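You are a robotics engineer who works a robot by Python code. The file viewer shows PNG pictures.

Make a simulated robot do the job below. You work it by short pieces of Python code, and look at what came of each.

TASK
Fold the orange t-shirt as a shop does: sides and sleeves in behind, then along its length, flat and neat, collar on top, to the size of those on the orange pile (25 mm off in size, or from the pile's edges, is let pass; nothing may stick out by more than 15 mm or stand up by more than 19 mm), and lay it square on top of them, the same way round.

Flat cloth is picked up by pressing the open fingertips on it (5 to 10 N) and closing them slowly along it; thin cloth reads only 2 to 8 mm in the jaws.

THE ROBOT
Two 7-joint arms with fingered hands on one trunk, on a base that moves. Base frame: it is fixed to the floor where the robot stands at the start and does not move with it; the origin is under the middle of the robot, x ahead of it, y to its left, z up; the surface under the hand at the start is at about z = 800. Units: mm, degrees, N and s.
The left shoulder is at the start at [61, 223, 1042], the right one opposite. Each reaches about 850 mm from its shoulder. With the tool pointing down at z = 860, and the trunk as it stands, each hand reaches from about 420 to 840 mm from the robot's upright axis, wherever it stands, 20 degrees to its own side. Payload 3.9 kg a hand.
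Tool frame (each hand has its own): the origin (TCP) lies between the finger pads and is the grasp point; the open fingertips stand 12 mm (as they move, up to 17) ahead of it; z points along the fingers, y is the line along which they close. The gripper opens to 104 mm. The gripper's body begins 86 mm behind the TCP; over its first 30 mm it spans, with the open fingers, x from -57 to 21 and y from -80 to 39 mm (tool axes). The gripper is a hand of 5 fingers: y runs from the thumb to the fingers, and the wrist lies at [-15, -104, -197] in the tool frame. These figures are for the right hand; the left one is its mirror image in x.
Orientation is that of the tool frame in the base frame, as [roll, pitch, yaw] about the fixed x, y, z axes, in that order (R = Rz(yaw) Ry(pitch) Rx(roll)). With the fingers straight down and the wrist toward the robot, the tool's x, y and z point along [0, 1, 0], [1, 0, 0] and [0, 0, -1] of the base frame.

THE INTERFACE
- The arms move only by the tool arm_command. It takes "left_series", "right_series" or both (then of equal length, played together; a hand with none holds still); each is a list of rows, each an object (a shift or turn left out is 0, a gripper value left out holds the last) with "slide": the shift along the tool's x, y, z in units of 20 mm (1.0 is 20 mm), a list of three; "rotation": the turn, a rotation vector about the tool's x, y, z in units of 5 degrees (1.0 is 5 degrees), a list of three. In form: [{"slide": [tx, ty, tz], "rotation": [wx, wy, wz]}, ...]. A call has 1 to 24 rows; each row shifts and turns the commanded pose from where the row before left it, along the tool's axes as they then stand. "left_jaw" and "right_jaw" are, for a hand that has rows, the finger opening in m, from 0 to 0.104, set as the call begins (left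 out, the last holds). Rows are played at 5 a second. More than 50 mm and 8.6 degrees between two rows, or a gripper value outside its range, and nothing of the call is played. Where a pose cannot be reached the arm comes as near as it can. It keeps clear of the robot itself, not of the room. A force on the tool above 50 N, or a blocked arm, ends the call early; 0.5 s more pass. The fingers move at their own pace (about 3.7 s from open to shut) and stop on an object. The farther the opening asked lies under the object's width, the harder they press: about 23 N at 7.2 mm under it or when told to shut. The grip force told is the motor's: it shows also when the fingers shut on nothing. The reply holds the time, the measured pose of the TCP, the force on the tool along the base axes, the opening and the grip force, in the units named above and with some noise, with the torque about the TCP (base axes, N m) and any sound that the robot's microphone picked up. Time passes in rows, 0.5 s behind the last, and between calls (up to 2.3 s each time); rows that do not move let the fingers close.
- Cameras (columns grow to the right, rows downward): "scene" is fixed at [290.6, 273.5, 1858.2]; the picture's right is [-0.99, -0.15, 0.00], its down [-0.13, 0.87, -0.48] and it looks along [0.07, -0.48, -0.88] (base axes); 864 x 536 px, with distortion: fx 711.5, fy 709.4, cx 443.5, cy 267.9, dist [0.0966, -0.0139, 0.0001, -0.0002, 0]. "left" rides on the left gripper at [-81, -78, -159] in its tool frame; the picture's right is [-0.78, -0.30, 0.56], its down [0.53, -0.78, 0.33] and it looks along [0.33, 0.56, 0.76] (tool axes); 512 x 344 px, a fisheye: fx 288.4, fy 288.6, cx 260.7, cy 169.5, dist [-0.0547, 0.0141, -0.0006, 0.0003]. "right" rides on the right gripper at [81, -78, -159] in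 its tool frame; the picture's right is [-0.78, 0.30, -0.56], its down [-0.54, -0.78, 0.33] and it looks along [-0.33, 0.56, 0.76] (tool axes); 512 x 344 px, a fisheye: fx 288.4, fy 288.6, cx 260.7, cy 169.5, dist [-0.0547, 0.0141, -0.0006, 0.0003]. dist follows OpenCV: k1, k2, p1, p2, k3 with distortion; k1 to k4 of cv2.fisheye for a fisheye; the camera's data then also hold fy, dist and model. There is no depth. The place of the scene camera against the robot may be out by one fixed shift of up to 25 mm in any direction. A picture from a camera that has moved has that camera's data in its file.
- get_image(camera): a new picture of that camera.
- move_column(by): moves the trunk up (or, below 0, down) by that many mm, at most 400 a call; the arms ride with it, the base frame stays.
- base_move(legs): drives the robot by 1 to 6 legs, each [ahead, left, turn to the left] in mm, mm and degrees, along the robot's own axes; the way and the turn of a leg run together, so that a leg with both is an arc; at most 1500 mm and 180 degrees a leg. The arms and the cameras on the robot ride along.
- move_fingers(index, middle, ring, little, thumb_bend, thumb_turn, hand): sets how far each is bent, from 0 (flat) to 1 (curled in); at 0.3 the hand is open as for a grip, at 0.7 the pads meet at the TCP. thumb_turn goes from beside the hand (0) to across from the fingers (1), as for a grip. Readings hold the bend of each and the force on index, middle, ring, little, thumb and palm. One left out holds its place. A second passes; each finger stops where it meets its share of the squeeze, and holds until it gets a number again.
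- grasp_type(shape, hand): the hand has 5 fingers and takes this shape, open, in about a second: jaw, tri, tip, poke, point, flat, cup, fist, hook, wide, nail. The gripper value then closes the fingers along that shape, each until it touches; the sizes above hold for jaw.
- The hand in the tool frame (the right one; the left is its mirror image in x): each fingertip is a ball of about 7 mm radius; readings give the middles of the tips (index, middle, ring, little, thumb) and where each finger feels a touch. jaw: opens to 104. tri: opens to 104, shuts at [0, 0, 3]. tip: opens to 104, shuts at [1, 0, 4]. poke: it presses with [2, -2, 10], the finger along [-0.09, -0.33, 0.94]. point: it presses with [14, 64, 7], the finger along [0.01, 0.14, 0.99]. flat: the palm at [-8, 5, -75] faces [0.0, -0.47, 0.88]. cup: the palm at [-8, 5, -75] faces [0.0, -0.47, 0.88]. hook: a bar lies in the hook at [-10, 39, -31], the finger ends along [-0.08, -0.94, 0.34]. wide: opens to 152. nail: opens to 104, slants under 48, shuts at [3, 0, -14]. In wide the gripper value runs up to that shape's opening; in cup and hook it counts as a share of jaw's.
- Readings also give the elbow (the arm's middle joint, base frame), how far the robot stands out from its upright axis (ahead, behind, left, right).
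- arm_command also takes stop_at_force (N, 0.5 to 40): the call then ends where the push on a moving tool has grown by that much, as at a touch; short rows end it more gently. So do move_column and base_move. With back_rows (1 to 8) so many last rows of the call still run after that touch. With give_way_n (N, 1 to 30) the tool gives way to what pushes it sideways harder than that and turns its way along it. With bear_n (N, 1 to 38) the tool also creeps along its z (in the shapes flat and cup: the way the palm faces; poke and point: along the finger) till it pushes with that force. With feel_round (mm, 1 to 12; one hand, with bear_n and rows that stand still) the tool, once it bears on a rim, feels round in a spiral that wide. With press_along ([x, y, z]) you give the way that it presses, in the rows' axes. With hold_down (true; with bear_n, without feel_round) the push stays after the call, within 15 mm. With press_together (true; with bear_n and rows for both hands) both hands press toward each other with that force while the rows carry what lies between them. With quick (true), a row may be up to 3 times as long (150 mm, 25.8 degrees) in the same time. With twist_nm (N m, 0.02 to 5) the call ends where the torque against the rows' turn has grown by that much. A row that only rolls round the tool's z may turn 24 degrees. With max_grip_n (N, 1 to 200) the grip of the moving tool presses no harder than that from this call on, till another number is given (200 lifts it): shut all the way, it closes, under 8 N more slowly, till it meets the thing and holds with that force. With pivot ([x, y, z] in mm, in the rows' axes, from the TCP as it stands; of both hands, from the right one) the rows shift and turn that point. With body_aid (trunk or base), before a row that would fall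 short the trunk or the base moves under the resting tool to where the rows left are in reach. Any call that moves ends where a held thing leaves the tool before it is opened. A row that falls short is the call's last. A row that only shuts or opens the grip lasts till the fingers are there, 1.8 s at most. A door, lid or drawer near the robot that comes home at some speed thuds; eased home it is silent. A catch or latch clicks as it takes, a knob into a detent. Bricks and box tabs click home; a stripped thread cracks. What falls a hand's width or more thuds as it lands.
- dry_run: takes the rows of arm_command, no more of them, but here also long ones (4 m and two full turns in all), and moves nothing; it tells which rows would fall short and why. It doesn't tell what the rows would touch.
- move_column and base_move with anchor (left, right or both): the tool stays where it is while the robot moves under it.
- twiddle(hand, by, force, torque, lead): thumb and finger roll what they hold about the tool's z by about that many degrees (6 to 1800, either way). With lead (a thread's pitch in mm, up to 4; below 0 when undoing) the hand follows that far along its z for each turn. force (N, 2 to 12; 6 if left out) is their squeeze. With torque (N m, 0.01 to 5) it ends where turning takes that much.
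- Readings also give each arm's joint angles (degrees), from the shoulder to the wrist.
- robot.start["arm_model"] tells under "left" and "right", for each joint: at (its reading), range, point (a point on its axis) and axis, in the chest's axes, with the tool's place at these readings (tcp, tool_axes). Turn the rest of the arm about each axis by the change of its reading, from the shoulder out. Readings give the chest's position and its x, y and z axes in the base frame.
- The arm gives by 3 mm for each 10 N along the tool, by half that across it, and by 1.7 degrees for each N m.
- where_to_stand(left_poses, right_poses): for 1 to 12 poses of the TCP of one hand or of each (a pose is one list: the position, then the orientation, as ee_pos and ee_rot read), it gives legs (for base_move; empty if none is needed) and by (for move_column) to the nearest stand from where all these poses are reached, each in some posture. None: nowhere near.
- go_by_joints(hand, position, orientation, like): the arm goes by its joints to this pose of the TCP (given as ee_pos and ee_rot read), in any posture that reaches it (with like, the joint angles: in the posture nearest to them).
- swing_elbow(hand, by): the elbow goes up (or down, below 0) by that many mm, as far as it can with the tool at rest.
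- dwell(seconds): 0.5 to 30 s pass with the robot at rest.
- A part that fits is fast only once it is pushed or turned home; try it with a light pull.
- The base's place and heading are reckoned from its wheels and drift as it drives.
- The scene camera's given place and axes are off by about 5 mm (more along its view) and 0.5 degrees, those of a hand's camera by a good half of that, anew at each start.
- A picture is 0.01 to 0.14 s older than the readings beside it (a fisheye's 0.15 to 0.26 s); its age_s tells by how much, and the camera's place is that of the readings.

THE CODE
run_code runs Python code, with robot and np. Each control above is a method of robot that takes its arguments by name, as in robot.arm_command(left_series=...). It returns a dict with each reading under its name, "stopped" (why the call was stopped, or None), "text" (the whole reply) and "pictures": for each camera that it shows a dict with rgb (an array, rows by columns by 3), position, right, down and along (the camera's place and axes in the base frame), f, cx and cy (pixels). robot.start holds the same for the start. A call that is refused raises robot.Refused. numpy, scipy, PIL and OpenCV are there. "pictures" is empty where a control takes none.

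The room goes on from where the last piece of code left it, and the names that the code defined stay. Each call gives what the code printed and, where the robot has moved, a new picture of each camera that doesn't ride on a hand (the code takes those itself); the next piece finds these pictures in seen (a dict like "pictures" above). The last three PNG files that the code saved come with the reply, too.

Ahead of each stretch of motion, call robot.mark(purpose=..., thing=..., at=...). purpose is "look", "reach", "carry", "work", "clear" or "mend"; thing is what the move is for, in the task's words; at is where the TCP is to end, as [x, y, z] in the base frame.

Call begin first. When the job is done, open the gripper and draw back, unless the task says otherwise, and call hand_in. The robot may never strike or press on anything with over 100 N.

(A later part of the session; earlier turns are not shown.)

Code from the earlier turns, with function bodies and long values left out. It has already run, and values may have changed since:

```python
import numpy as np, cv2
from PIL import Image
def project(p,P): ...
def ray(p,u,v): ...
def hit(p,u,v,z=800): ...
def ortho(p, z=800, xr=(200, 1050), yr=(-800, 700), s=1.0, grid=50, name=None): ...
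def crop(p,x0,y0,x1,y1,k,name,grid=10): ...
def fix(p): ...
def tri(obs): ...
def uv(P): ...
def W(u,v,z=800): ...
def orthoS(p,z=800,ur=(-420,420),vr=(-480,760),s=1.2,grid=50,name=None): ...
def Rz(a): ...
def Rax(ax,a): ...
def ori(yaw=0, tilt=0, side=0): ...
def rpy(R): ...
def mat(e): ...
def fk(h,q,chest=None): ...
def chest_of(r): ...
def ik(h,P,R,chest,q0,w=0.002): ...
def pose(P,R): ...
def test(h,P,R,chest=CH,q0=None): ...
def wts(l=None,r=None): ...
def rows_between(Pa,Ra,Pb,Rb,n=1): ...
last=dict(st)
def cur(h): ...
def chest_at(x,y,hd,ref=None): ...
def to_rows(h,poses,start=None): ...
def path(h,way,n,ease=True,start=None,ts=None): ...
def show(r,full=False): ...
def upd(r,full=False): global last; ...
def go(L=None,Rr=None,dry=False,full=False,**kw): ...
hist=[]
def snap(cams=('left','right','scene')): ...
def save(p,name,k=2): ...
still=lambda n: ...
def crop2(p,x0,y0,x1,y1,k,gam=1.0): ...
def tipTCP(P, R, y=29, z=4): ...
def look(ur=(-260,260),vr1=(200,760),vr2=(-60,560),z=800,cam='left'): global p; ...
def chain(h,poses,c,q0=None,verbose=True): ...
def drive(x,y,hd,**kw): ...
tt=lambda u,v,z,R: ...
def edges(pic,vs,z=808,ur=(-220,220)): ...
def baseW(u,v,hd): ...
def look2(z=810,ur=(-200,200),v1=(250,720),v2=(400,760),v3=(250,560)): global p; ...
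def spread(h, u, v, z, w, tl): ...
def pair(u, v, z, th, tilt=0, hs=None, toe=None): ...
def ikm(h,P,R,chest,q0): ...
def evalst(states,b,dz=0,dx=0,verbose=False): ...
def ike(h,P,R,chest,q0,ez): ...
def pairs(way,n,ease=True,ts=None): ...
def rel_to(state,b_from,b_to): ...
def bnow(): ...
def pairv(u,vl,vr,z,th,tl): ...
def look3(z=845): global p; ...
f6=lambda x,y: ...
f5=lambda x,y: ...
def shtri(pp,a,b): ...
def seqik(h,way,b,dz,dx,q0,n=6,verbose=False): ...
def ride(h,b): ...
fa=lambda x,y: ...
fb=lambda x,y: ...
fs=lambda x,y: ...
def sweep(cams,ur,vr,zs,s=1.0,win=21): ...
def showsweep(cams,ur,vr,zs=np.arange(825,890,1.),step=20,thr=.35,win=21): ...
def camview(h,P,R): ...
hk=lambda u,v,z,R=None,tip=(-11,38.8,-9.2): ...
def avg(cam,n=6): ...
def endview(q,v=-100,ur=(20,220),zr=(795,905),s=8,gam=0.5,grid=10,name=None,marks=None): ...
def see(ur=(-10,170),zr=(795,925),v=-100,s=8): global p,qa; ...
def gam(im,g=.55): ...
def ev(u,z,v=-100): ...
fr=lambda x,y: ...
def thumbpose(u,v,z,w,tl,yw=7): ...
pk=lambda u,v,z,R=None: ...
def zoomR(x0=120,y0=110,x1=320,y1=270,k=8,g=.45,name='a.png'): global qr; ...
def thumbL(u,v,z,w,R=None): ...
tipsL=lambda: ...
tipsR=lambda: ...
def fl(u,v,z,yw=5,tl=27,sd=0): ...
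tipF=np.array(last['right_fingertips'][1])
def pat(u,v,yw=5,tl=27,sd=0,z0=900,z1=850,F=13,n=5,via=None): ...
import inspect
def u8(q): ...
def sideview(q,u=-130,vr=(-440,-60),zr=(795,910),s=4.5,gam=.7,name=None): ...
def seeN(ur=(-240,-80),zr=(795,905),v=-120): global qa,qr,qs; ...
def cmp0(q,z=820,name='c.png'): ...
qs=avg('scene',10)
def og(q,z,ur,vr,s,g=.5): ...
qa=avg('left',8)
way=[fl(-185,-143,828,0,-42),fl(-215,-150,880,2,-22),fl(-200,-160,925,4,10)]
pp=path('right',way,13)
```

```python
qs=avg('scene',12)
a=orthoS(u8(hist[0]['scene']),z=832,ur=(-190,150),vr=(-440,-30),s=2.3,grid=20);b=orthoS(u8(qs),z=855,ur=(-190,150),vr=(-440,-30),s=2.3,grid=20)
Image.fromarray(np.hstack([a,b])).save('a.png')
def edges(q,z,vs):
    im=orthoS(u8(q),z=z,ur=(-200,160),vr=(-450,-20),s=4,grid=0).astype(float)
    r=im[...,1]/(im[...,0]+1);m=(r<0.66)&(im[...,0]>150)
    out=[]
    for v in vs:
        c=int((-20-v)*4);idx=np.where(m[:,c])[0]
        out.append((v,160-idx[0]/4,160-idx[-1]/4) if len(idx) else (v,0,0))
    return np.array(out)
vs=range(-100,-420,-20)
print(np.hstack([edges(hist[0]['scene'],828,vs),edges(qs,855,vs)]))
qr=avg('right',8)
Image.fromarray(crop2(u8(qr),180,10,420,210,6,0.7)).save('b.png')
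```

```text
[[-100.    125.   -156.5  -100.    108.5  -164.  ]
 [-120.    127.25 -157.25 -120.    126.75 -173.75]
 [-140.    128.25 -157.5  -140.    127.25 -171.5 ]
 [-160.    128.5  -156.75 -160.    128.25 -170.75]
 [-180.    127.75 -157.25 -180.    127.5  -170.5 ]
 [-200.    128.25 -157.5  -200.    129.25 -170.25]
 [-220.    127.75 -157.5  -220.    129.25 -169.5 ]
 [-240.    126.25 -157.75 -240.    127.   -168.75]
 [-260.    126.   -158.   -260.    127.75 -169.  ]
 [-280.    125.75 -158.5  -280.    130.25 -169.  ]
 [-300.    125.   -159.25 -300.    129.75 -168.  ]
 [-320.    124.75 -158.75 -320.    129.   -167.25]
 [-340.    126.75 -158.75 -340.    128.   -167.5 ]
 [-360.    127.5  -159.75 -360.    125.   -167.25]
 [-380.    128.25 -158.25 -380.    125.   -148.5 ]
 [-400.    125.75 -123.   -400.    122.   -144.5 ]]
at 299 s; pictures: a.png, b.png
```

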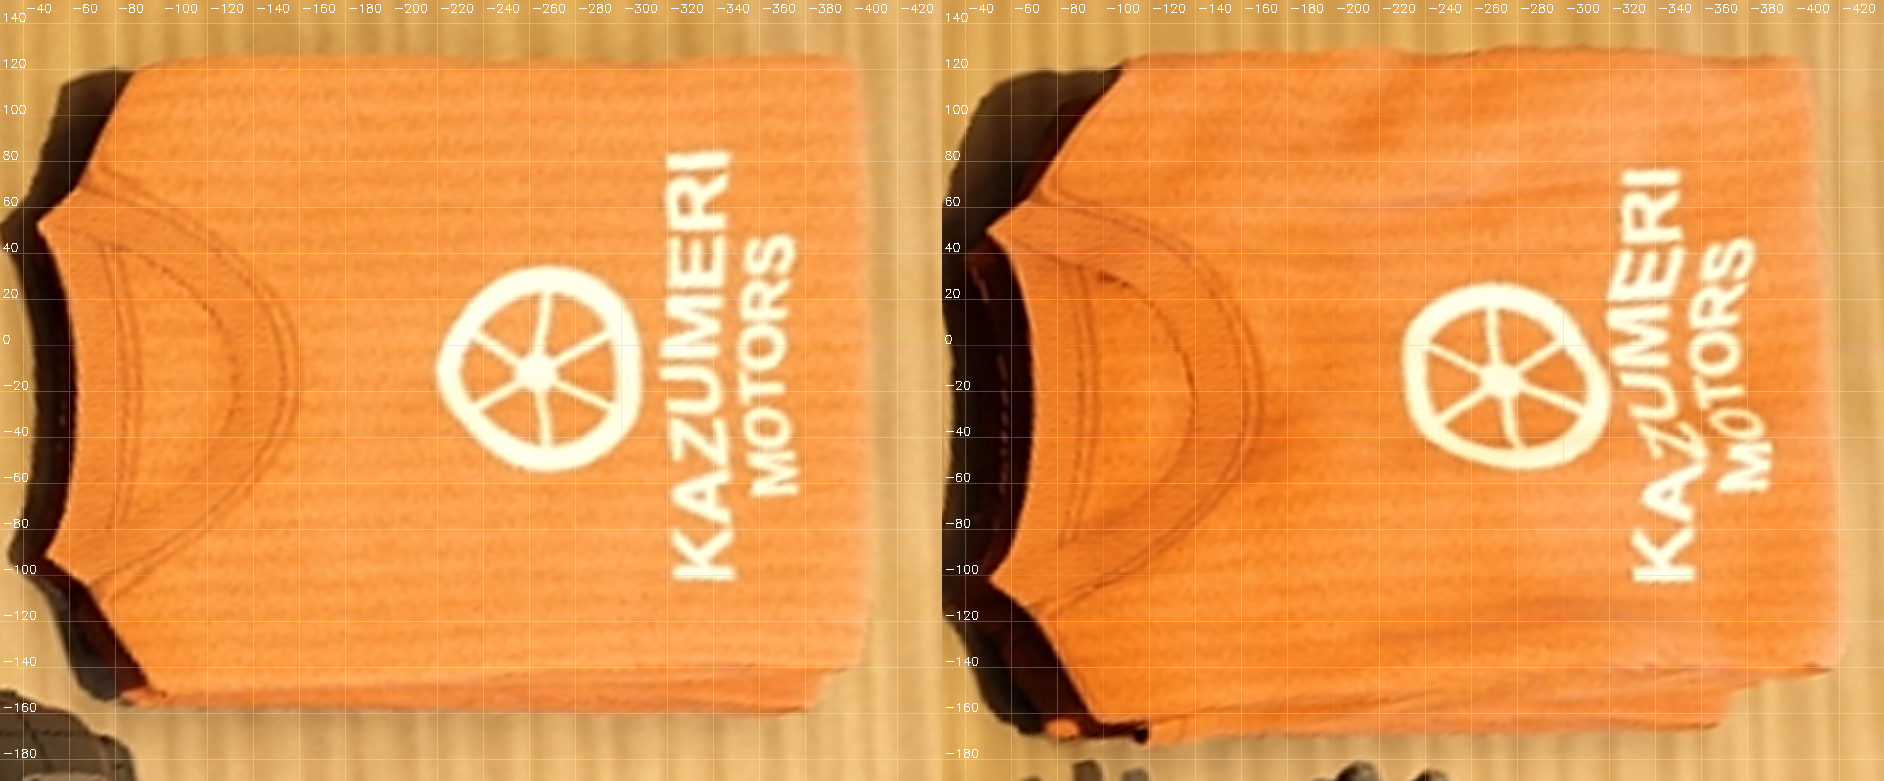

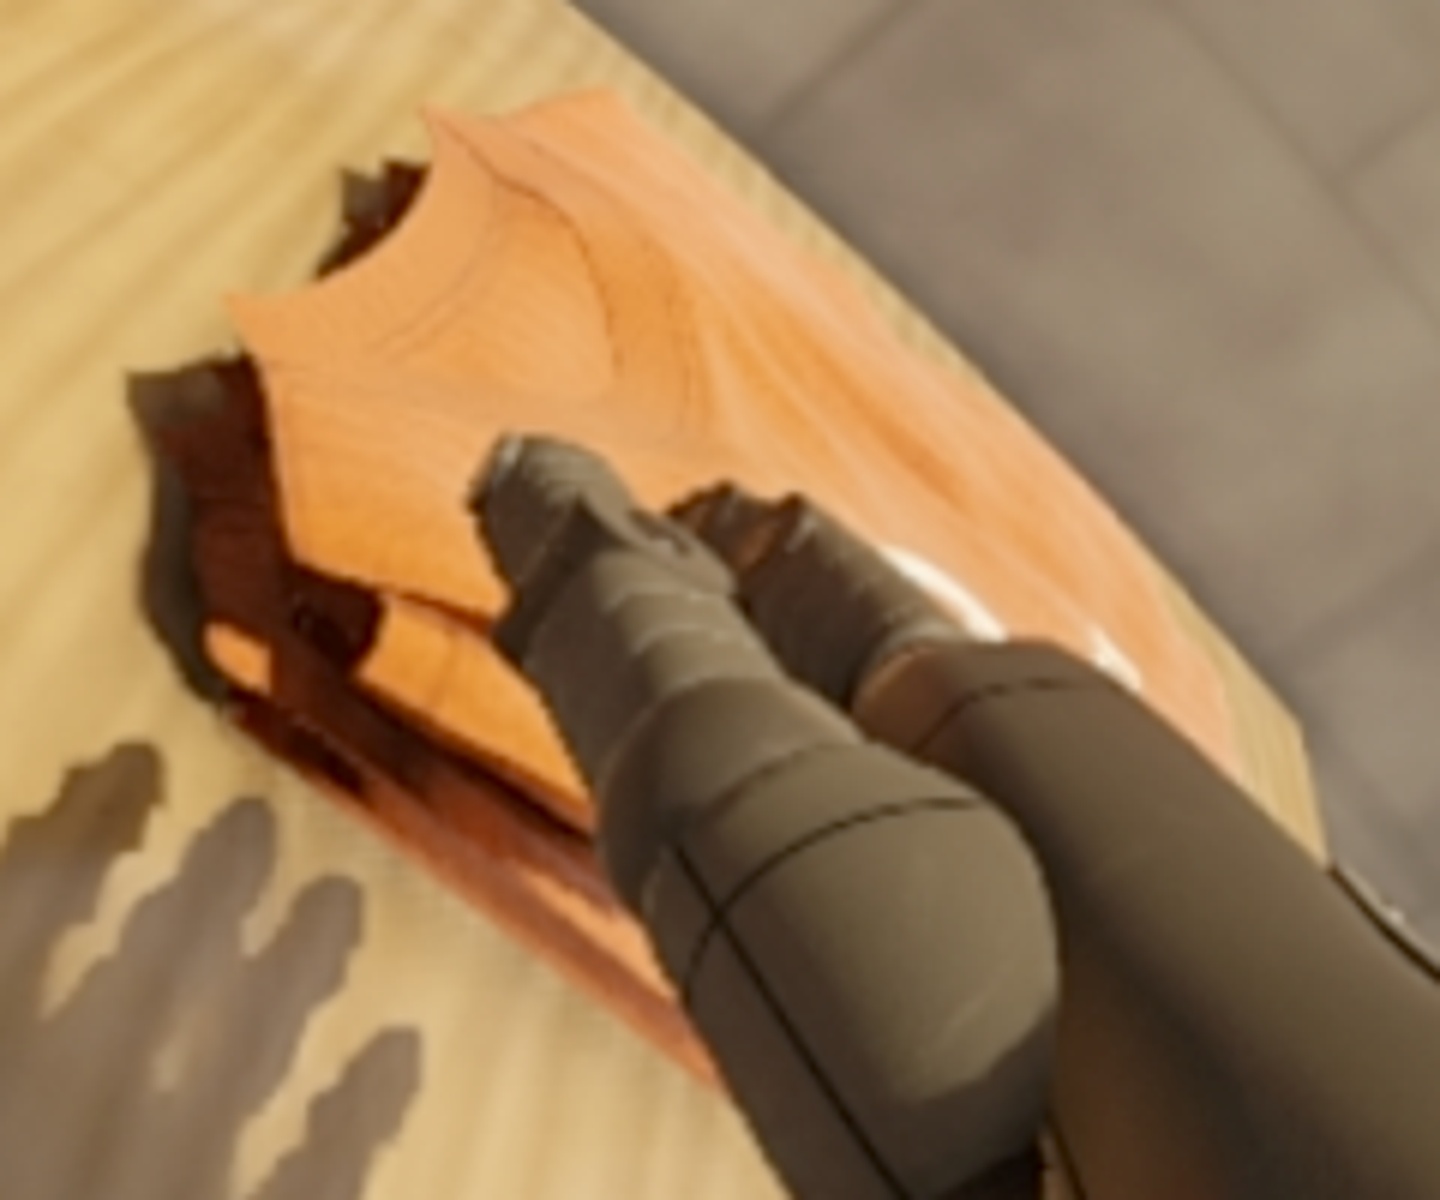

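```python
print(len(hist))
ims=[]
for i in range(max(0,len(hist)-32),len(hist)):
    h=hist[i]
    if 'scene' not in h: continue
    a=np.ascontiguousarray(h['scene']['rgb'][0:240,150:450]).copy();cv2.putText(a,str(i),(5,20),0,.7,(0,0,255),2);ims.append(a)
while len(ims)%6: ims.append(np.zeros_like(ims[0]))
Image.fromarray(np.vstack([np.hstack(ims[i:i+6]) for i in range(0,len(ims),6)])).save('a.png')
```

```text
75
at 299 s; pictures: a.png
```

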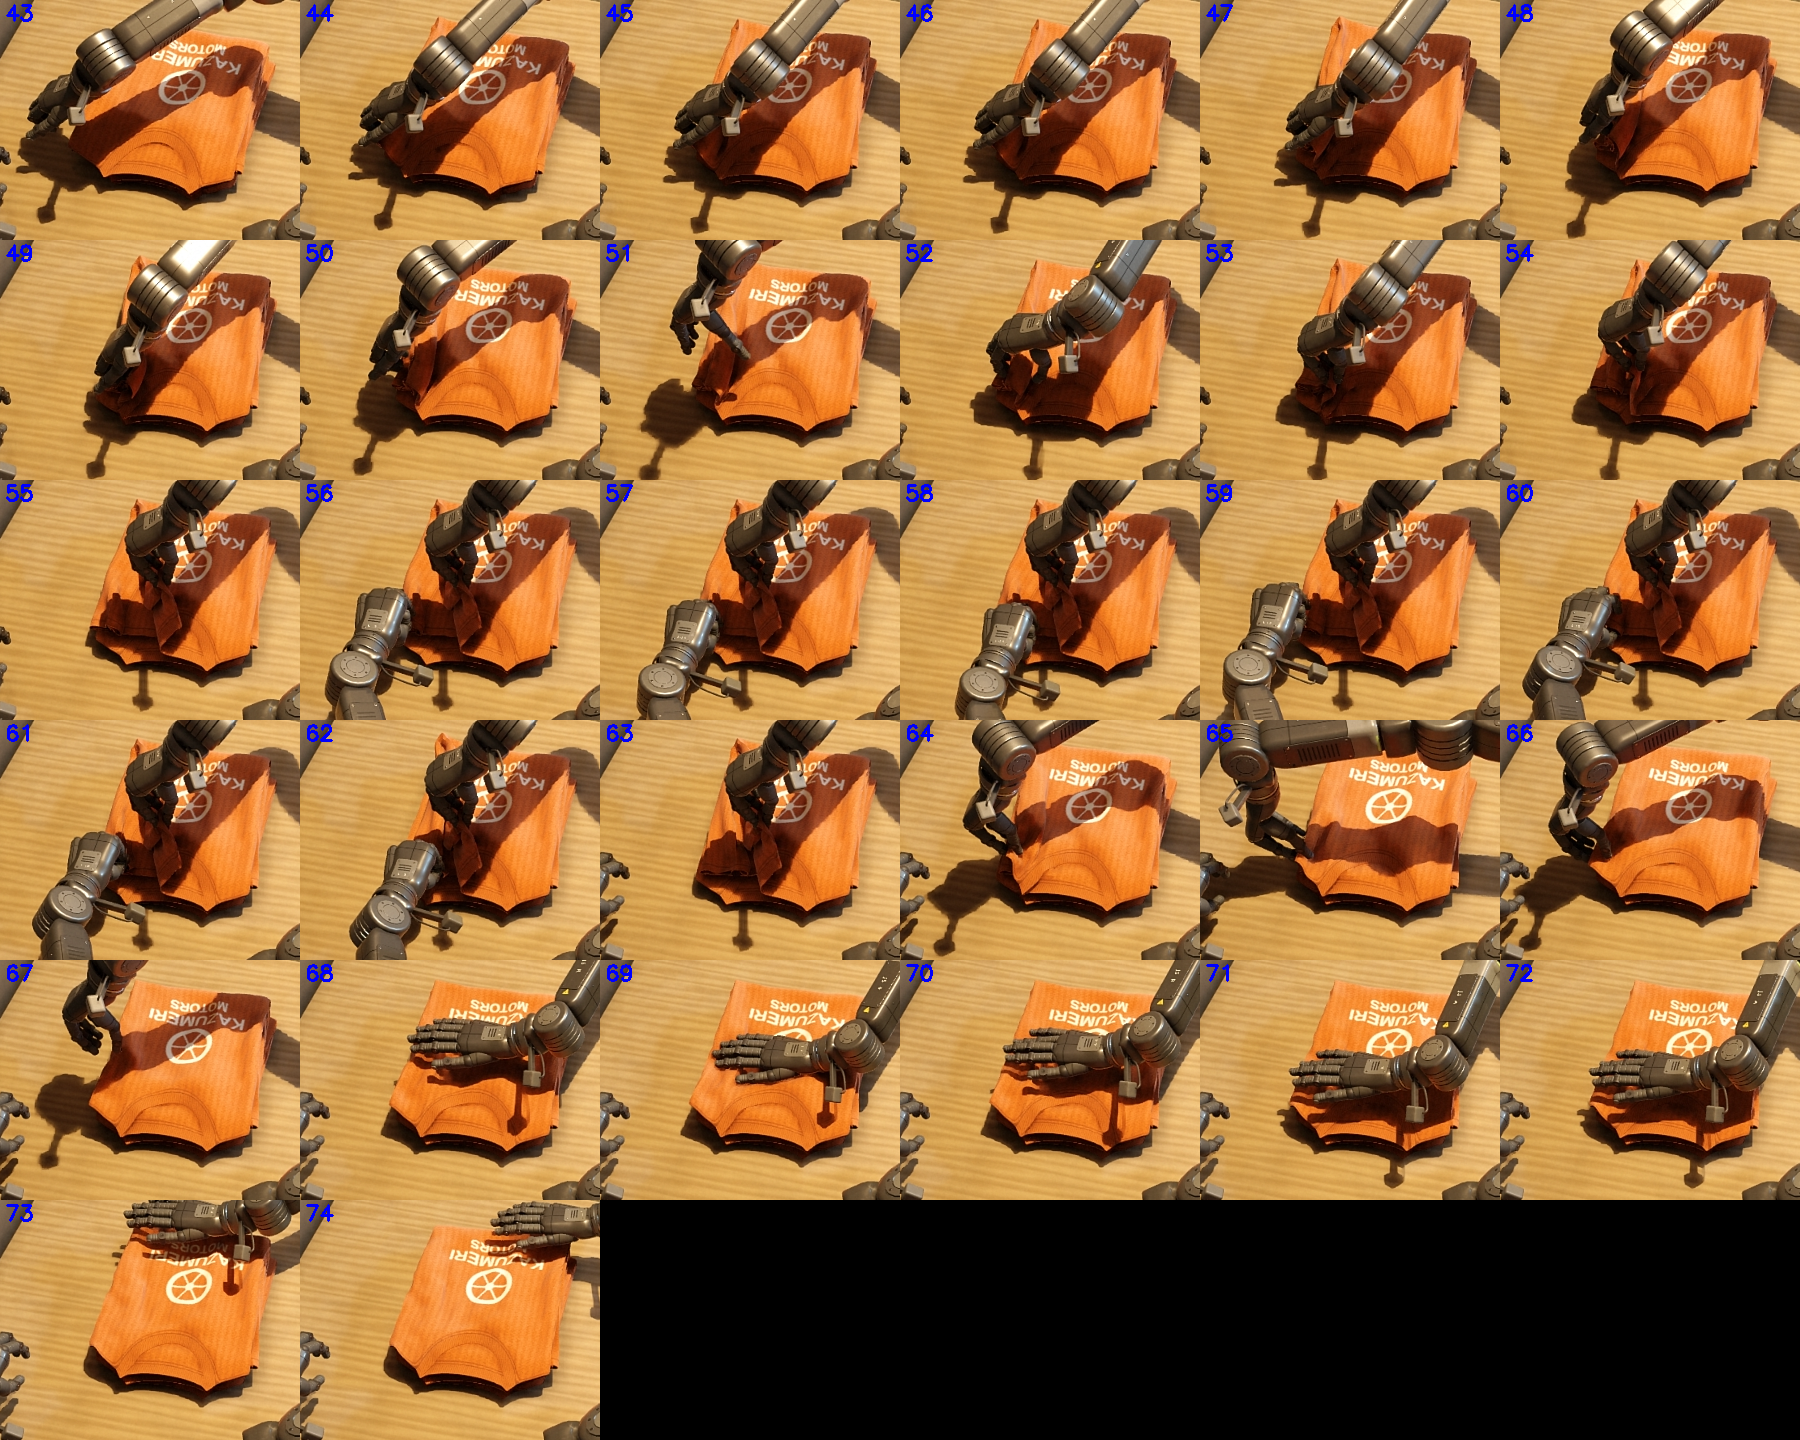

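```python
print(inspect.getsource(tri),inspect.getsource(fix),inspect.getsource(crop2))
qa=avg('left',8);qr=avg('right',8);qs=avg('scene',8)
def zm(q,x0,y0,x1,y1,k,g=.6):
    a=cv2.resize(q['rgb'][y0:y1,x0:x1],None,fx=k,fy=k,interpolation=cv2.INTER_CUBIC);a=np.ascontiguousarray((np.clip(a/255,0,1)**g*255).astype(np.uint8))
    for x in range(int(np.ceil(x0/10)*10),x1,10):
        cv2.putText(a,str(x),(int((x-x0+.5)*k)-12,12),0,.4,(255,255,255),1)
        for y in range(int(np.ceil(y0/10)*10),y1,10): cv2.circle(a,(int((x-x0+.5)*k),int((y-y0+.5)*k)),1,(0,255,255),-1)
    for y in range(int(np.ceil(y0/10)*10),y1,10): cv2.putText(a,str(y),(0,int((y-y0+.5)*k)+4),0,.4,(255,255,255),1)
    return a
Image.fromarray(np.hstack([zm(qa,305,85,375,175,9),zm(qr,205,50,275,140,9),zm(qs,335,130,405,220,9)])).save('a.png')
RL=cur('left')[1];print(RL.round(2))
way=[thumbL(-162,-60,840,29,RL),thumbL(-162,-100,836,29,RL),thumbL(-146,-100,852,29,RL),(W(-110,-120,925),RL)]
go(L=path('left',way,12),dry=True)
chain('left',way,chest_of(last))
```

```text
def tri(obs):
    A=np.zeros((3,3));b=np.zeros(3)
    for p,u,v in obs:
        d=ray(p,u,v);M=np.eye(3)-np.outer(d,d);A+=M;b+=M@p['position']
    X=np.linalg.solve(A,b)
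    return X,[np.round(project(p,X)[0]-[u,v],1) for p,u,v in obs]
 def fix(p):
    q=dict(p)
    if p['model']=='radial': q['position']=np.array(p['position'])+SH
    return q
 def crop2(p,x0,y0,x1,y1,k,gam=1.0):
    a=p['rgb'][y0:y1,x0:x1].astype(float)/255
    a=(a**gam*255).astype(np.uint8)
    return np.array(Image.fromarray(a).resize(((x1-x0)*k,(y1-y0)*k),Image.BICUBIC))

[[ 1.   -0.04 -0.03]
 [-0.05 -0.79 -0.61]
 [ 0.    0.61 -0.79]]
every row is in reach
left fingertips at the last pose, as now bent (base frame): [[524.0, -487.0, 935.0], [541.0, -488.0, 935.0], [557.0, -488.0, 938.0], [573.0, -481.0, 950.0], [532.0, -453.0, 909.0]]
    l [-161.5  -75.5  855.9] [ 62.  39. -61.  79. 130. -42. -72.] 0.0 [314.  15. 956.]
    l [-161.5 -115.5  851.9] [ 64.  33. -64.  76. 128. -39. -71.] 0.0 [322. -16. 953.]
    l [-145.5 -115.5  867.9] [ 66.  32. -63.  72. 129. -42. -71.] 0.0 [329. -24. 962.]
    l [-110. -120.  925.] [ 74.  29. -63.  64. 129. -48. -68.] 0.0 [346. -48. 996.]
at 299 s; pictures: scene, a.png
```

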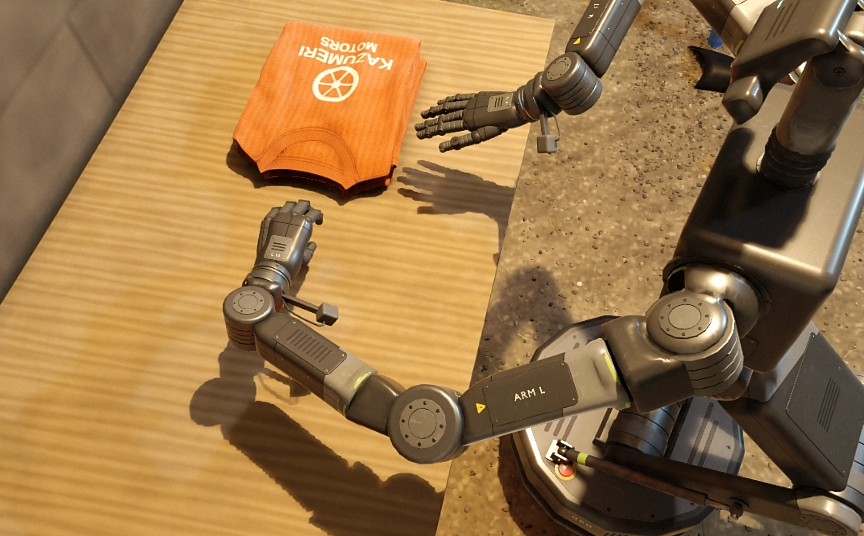

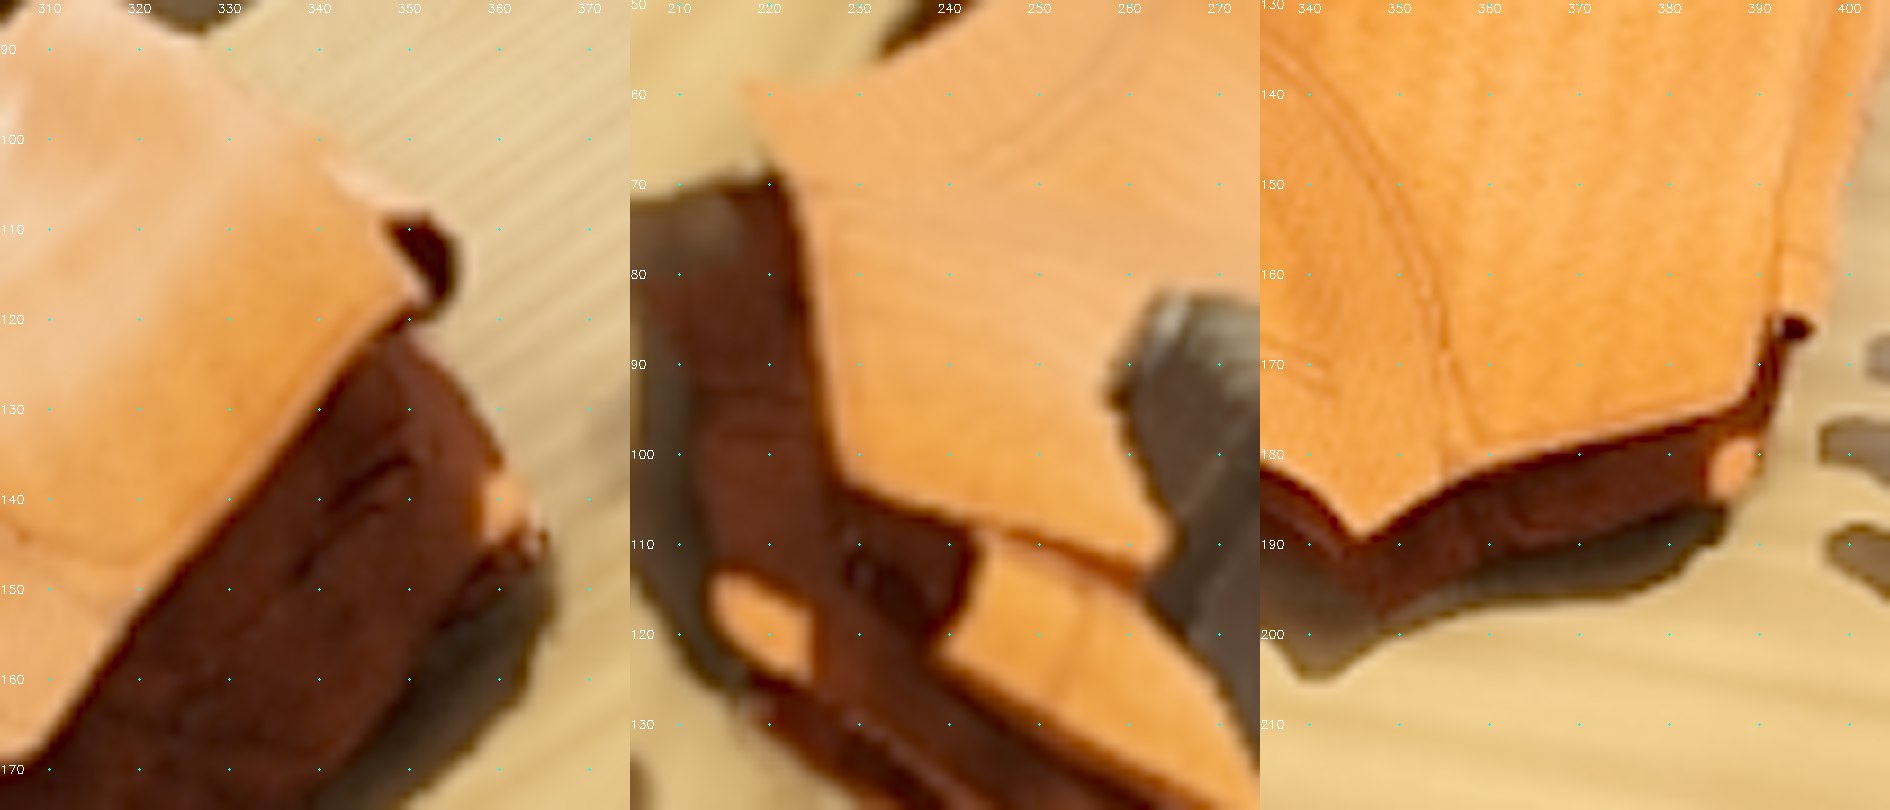

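```python
S=fix(qs)
for nm,a,b,c in [('neck',(309,168),(217,58.5),(345.5,189.3)),('shoulder',(351,118),(228,103),(388.5,174)),('hemloop',(355.5,112),(242,116),(396,165)),('pile top shoulder',(351,136),(225,118),(385,178))]:
    X,e=tri([(qa,*a),(qr,*b)]);X2,e2=tri([(qa,*a),(qr,*b),(S,*c)])
    print(nm,uv(X),e,'|',uv(X2),e2)
```

```text
neck [-94.1 -58.9 841.8] [array([-0.1, -0. ]), array([-0.1,  0. ])] | [-95.8 -58.6 842. ] [array([ 1.2, -0.9]), array([-0.7,  0.3]), array([-1.1, -0.4])]
shoulder [-158.9 -103.1  846.2] [array([1. , 0.4]), array([ 0.9, -0.7])] | [-160.5 -103.4  846.5] [array([ 1.9, -0.6]), array([0.7, 0. ]), array([-1.2, -0. ])]
hemloop [-165.8 -122.6  845.6] [array([-1.3, -0.6]), array([-1.3,  1. ])] | [-167.8 -123.7  846.3] [array([-0.4, -2.2]), array([-0.7,  2.2]), array([-1.6,  0.7])]
pile top shoulder [-148.1 -113.6  821.9] [array([3. , 1.2]), array([ 2.7, -2. ])] | [-149.9 -112.6  821.9] [array([4.3, 0.7]), array([ 1.5, -1.8]), array([-1.1, -1. ])]
at 299 s; pictures: none, as the robot has not moved
```

```python
robot.mark(purpose='reach',thing='near shoulder of the orange t-shirt',at=[float(x) for x in thumbL(-162,-104,833,40,RL)[0]])
way=[thumbL(-145,-5,848,40,RL),thumbL(-163,-60,836,40,RL),thumbL(-162,-103,833,40,RL)]
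go(L=path('left',way,10),left_jaw=0.040)
print(tipsL())
def see2(box=(230,90,400,280),k=5,boxr=(170,20,330,180)):
    global qa,qr,qs
    qa=avg('left');qr=avg('right');qs=avg('scene')
    Image.fromarray(zm(qa,*box,k)).save('a.png');Image.fromarray(zm(qr,*boxr,k)).save('b.png')
see2()
```

```text
t 301.9 stopped None base [-79.2, -284.0, -20.2]
left uvz [-162.  -123.3  852.5] rot [142.2, -0.1, -2.8] F [-0.6, 0.1, 0.4] w 39.9 grip 0.1 ff [0.0, 0.0, 0.1, 0.1, 0.1, 0.0] q [65.2, 33.0, -66.0, 75.6, 129.8, -37.6, -71.3]
right uvz [-301.2 -157.6  887.3] rot [169.8, 0.1, 88.7] F [0.2, 0.0, -0.2] w 96.1 grip 0.1 ff [0.0, 0.0, 0.0, 0.0, 0.0, 0.1] q [105.7, 36.6, -107.8, 127.0, 39.6, -66.3, 87.5]
[array([-167.1, -147.2,  865.8]), array([-150.1, -146.1,  865.8]), array([-133.8, -143.8,  868.9]), array([-118.3, -137. ,  880.6]), array([-163.2, -102.9,  833.3])]
at 302 s; pictures: scene, a.png, b.png
```

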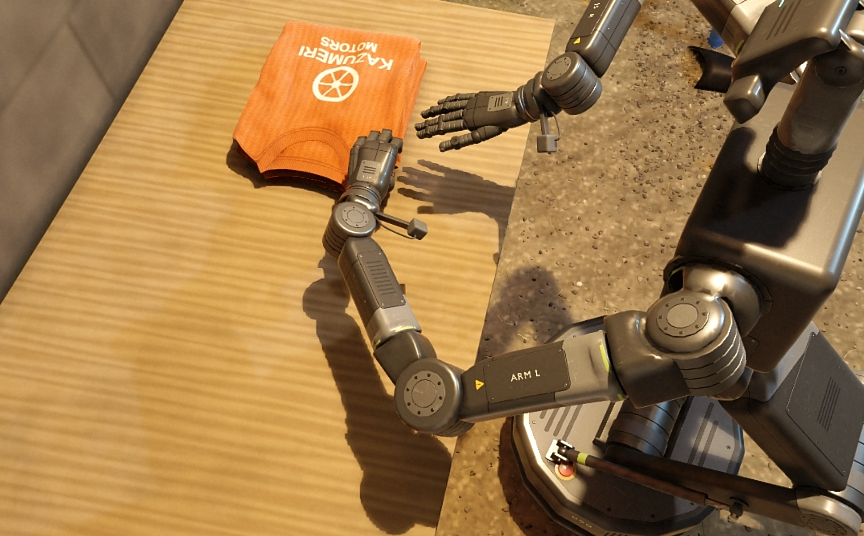

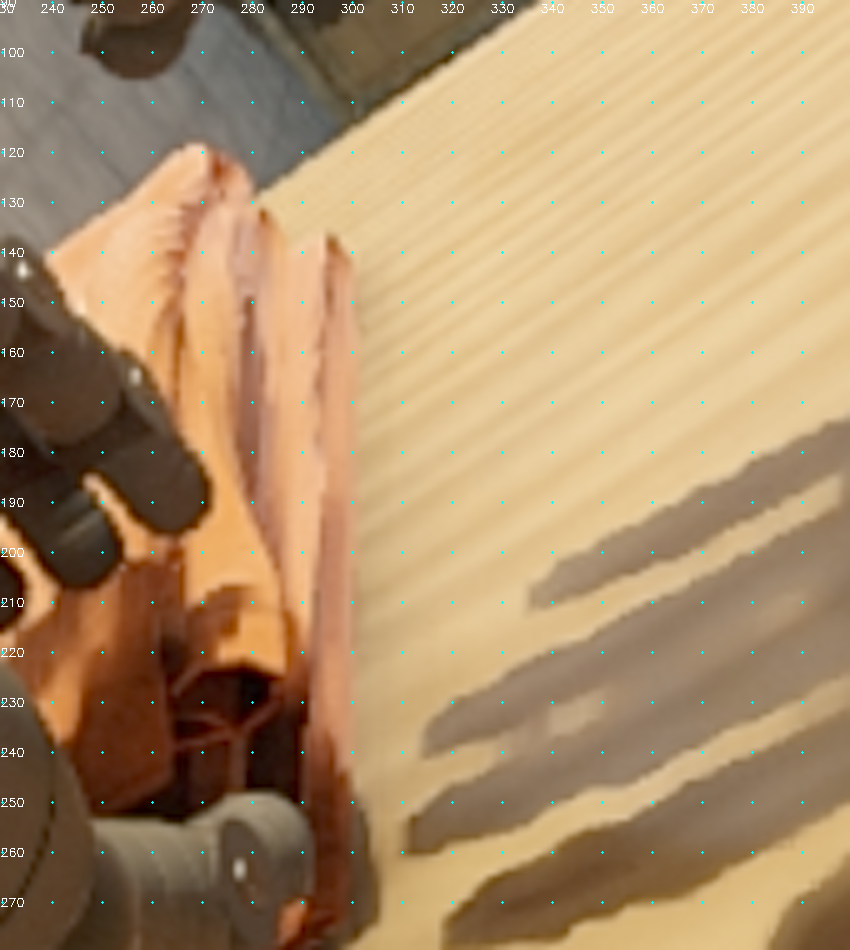

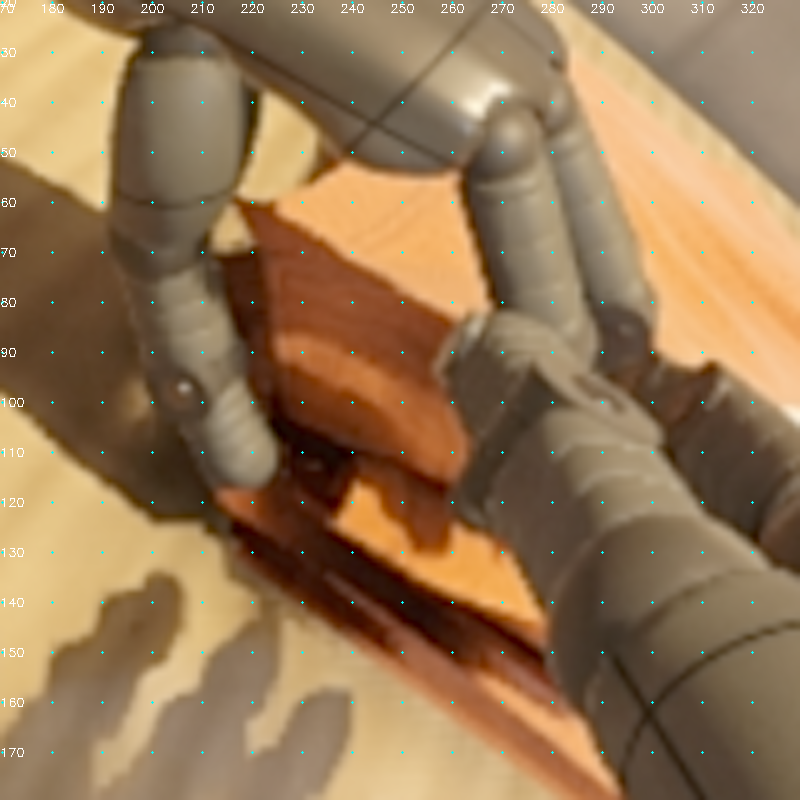

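```python
for nm,a,b in [('shoulder',(263,247),(228,103)),('hemloop out',(286,224),(239,121)),('thumb',(283,258),(218,111))]:
    X,e=tri([(qa,*a),(qr,*b)]);print(nm,uv(X),e)
P,R=cur('left');T=P+R@np.array(last['left_fingertips'][4]);print(project(qa,T),project(qr,T),uv(qa['position']))
endview(qa,v=-122,name='a.png',zr=(810,890),ur=(-200,-90),s=12,gam=.5)
```

```text
shoulder [-160.1 -103.7  847.7] [array([2.2, 0.8]), array([ 0.9, -1. ])]
hemloop out [-172.1 -124.1  844.7] [array([-0.5, -0.2]), array([-0.3,  0.2])]
thumb [-166.7 -100.8  835.4] [array([1.7, 0.6]), array([ 0.7, -0.7])]
[[282.52654871 260.54115715]] [[220.350189   111.01119511]] [-248.6   33.3  931.4]
at 302 s; pictures: a.png
```

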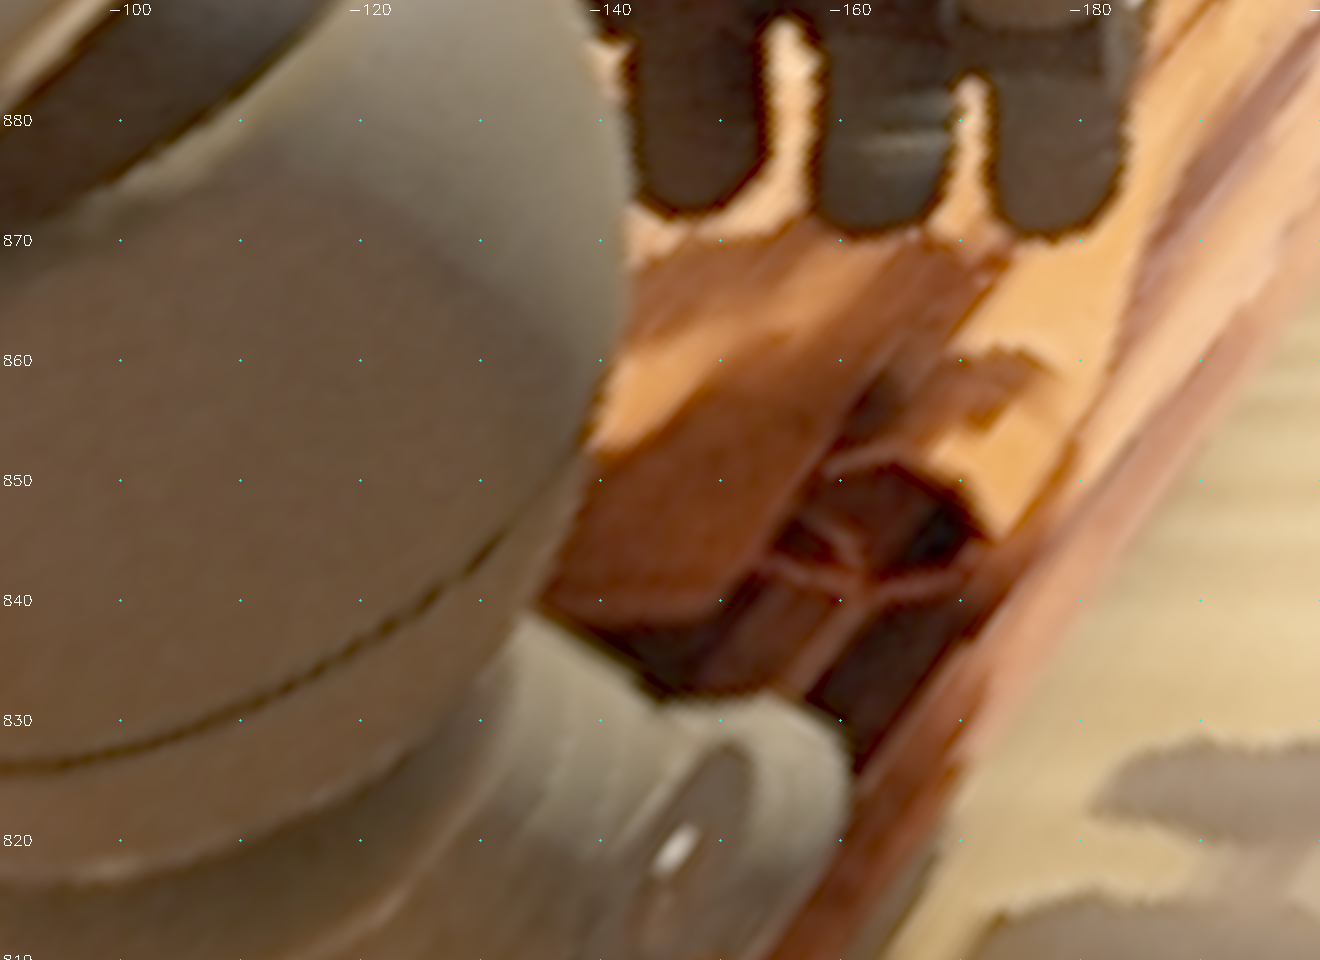

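```python
robot.mark(purpose='work',thing='near shoulder of the orange t-shirt (lift it)',at=[float(x) for x in W(-112,-120,925)])
way=[thumbL(-160,-109,839,40,RL),thumbL(-156,-110,846,40,RL),thumbL(-146,-107,851,40,RL),thumbL(-140,-105,853,40,RL)]
go(L=path('left',way,6,ease=False))
print(tipsL())
see2(box=(190,120,360,310))
```

```text
t 303.5 stopped None base [-79.2, -284.0, -20.2]
left uvz [-138.9 -124.9  872.2] rot [142.1, -0.1, -2.8] F [-0.7, 0.0, 0.8] w 40.3 grip 0.0 ff [0.0, 0.1, 0.0, 0.1, 0.1, 0.0] q [68.1, 30.7, -64.6, 70.1, 130.0, -41.6, -71.1]
right uvz [-301.1 -157.9  887.2] rot [169.8, 0.1, 88.7] F [0.3, -0.1, -0.1] w 96.1 grip 0.1 ff [0.1, 0.0, 0.0, 0.0, 0.1, 0.1] q [105.7, 36.6, -107.8, 127.0, 39.6, -66.3, 87.5]
[array([-144.1, -148.8,  885.6]), array([-127.1, -147.8,  885.5]), array([-110.8, -145.4,  888.6]), array([ -95.3, -138.6,  900.4]), array([-140.1, -104.6,  852.9])]
at 304 s; pictures: scene, a.png, b.png
```

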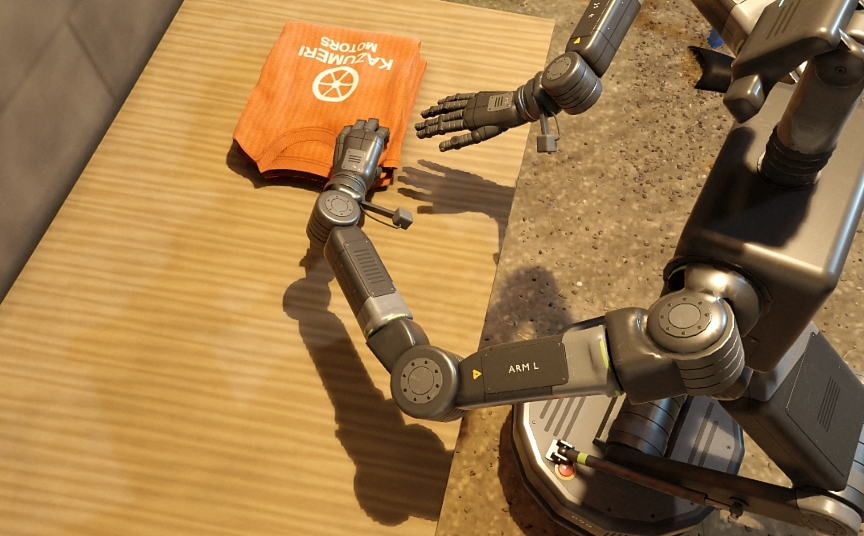

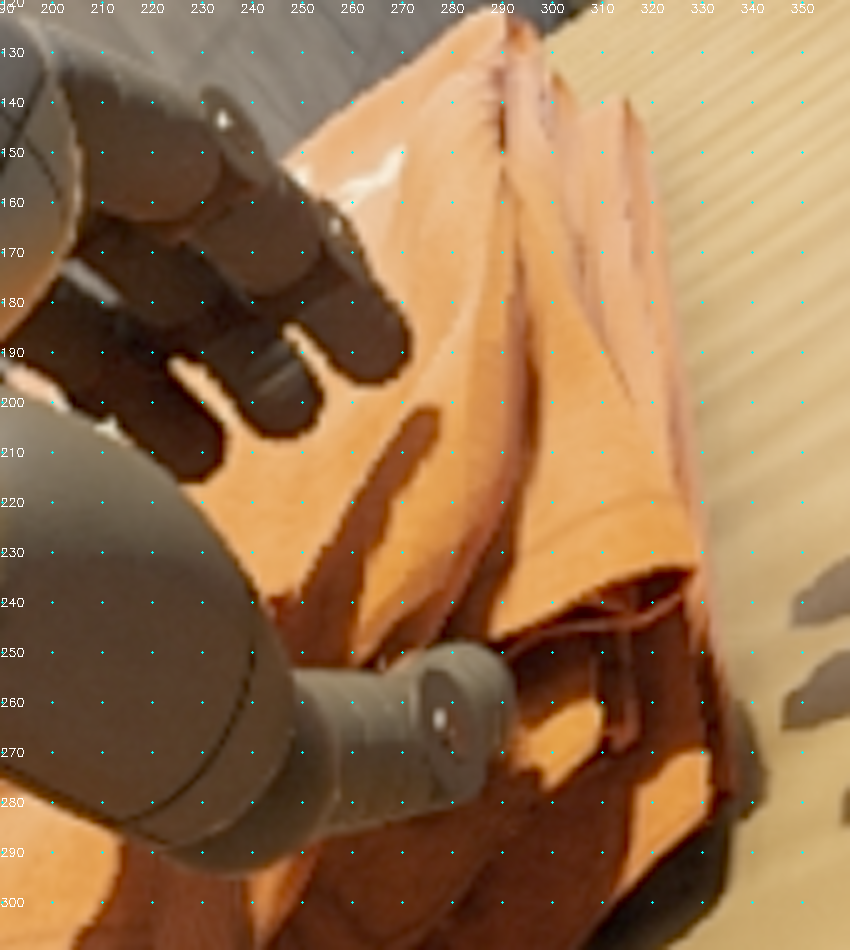

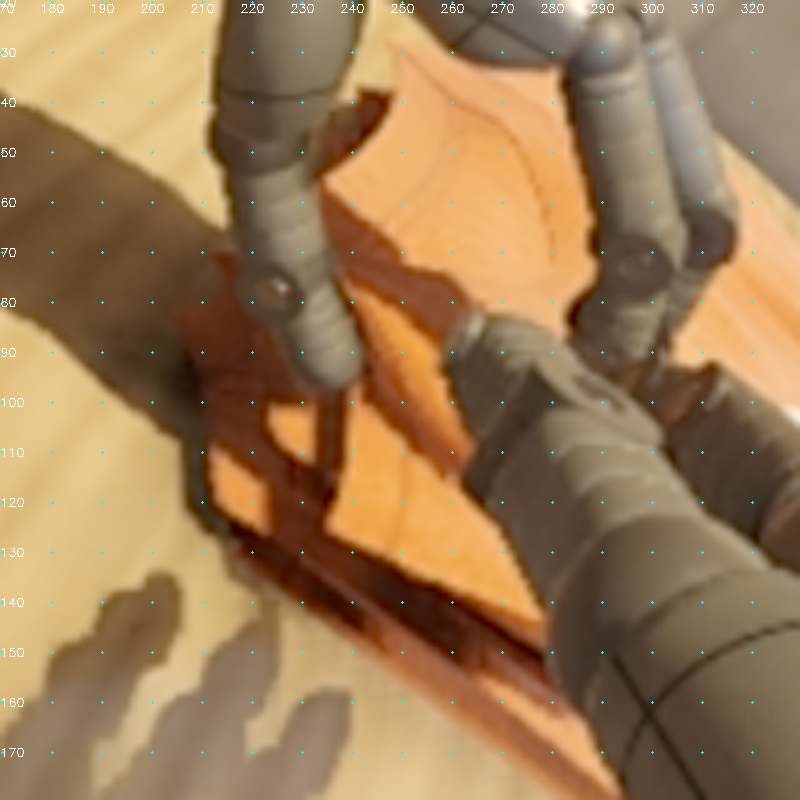

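```python
qa=avg('left',8);qr=avg('right',8);qs=avg('scene',8)
Image.fromarray(np.hstack([zm(qa,215,205,335,305,8,.5),zm(qr,200,40,290,140,8,.5)])).save('a.png')
cmp0(qs,z=850,name='b.png')
print(edges(qs,855,vs).T)
for nm,a,b in [('hemloop out',(328.5,233),(235,125))]:
    X,e=tri([(qa,*a),(qr,*b)]);print(nm,uv(X),e)
```

```text
[[-100.   -120.   -140.   -160.   -180.   -200.   -220.   -240.   -260.
  -280.   -300.   -320.   -340.   -360.   -380.   -400.  ]
 [ 108.5   127.    127.25  128.25  127.5   129.25  129.    127.    127.75
   130.25  129.75  129.    128.    125.    125.    123.  ]
 [ -62.75 -177.25 -173.75 -170.75 -170.5  -170.25 -169.75 -168.75 -169.
  -169.   -168.   -167.25 -167.5  -167.   -148.25 -144.5 ]]
hemloop out [-170.3 -125.2  839. ] [array([3.2, 1.6]), array([ 2. , -1.3])]
at 304 s; pictures: a.png, b.png
```

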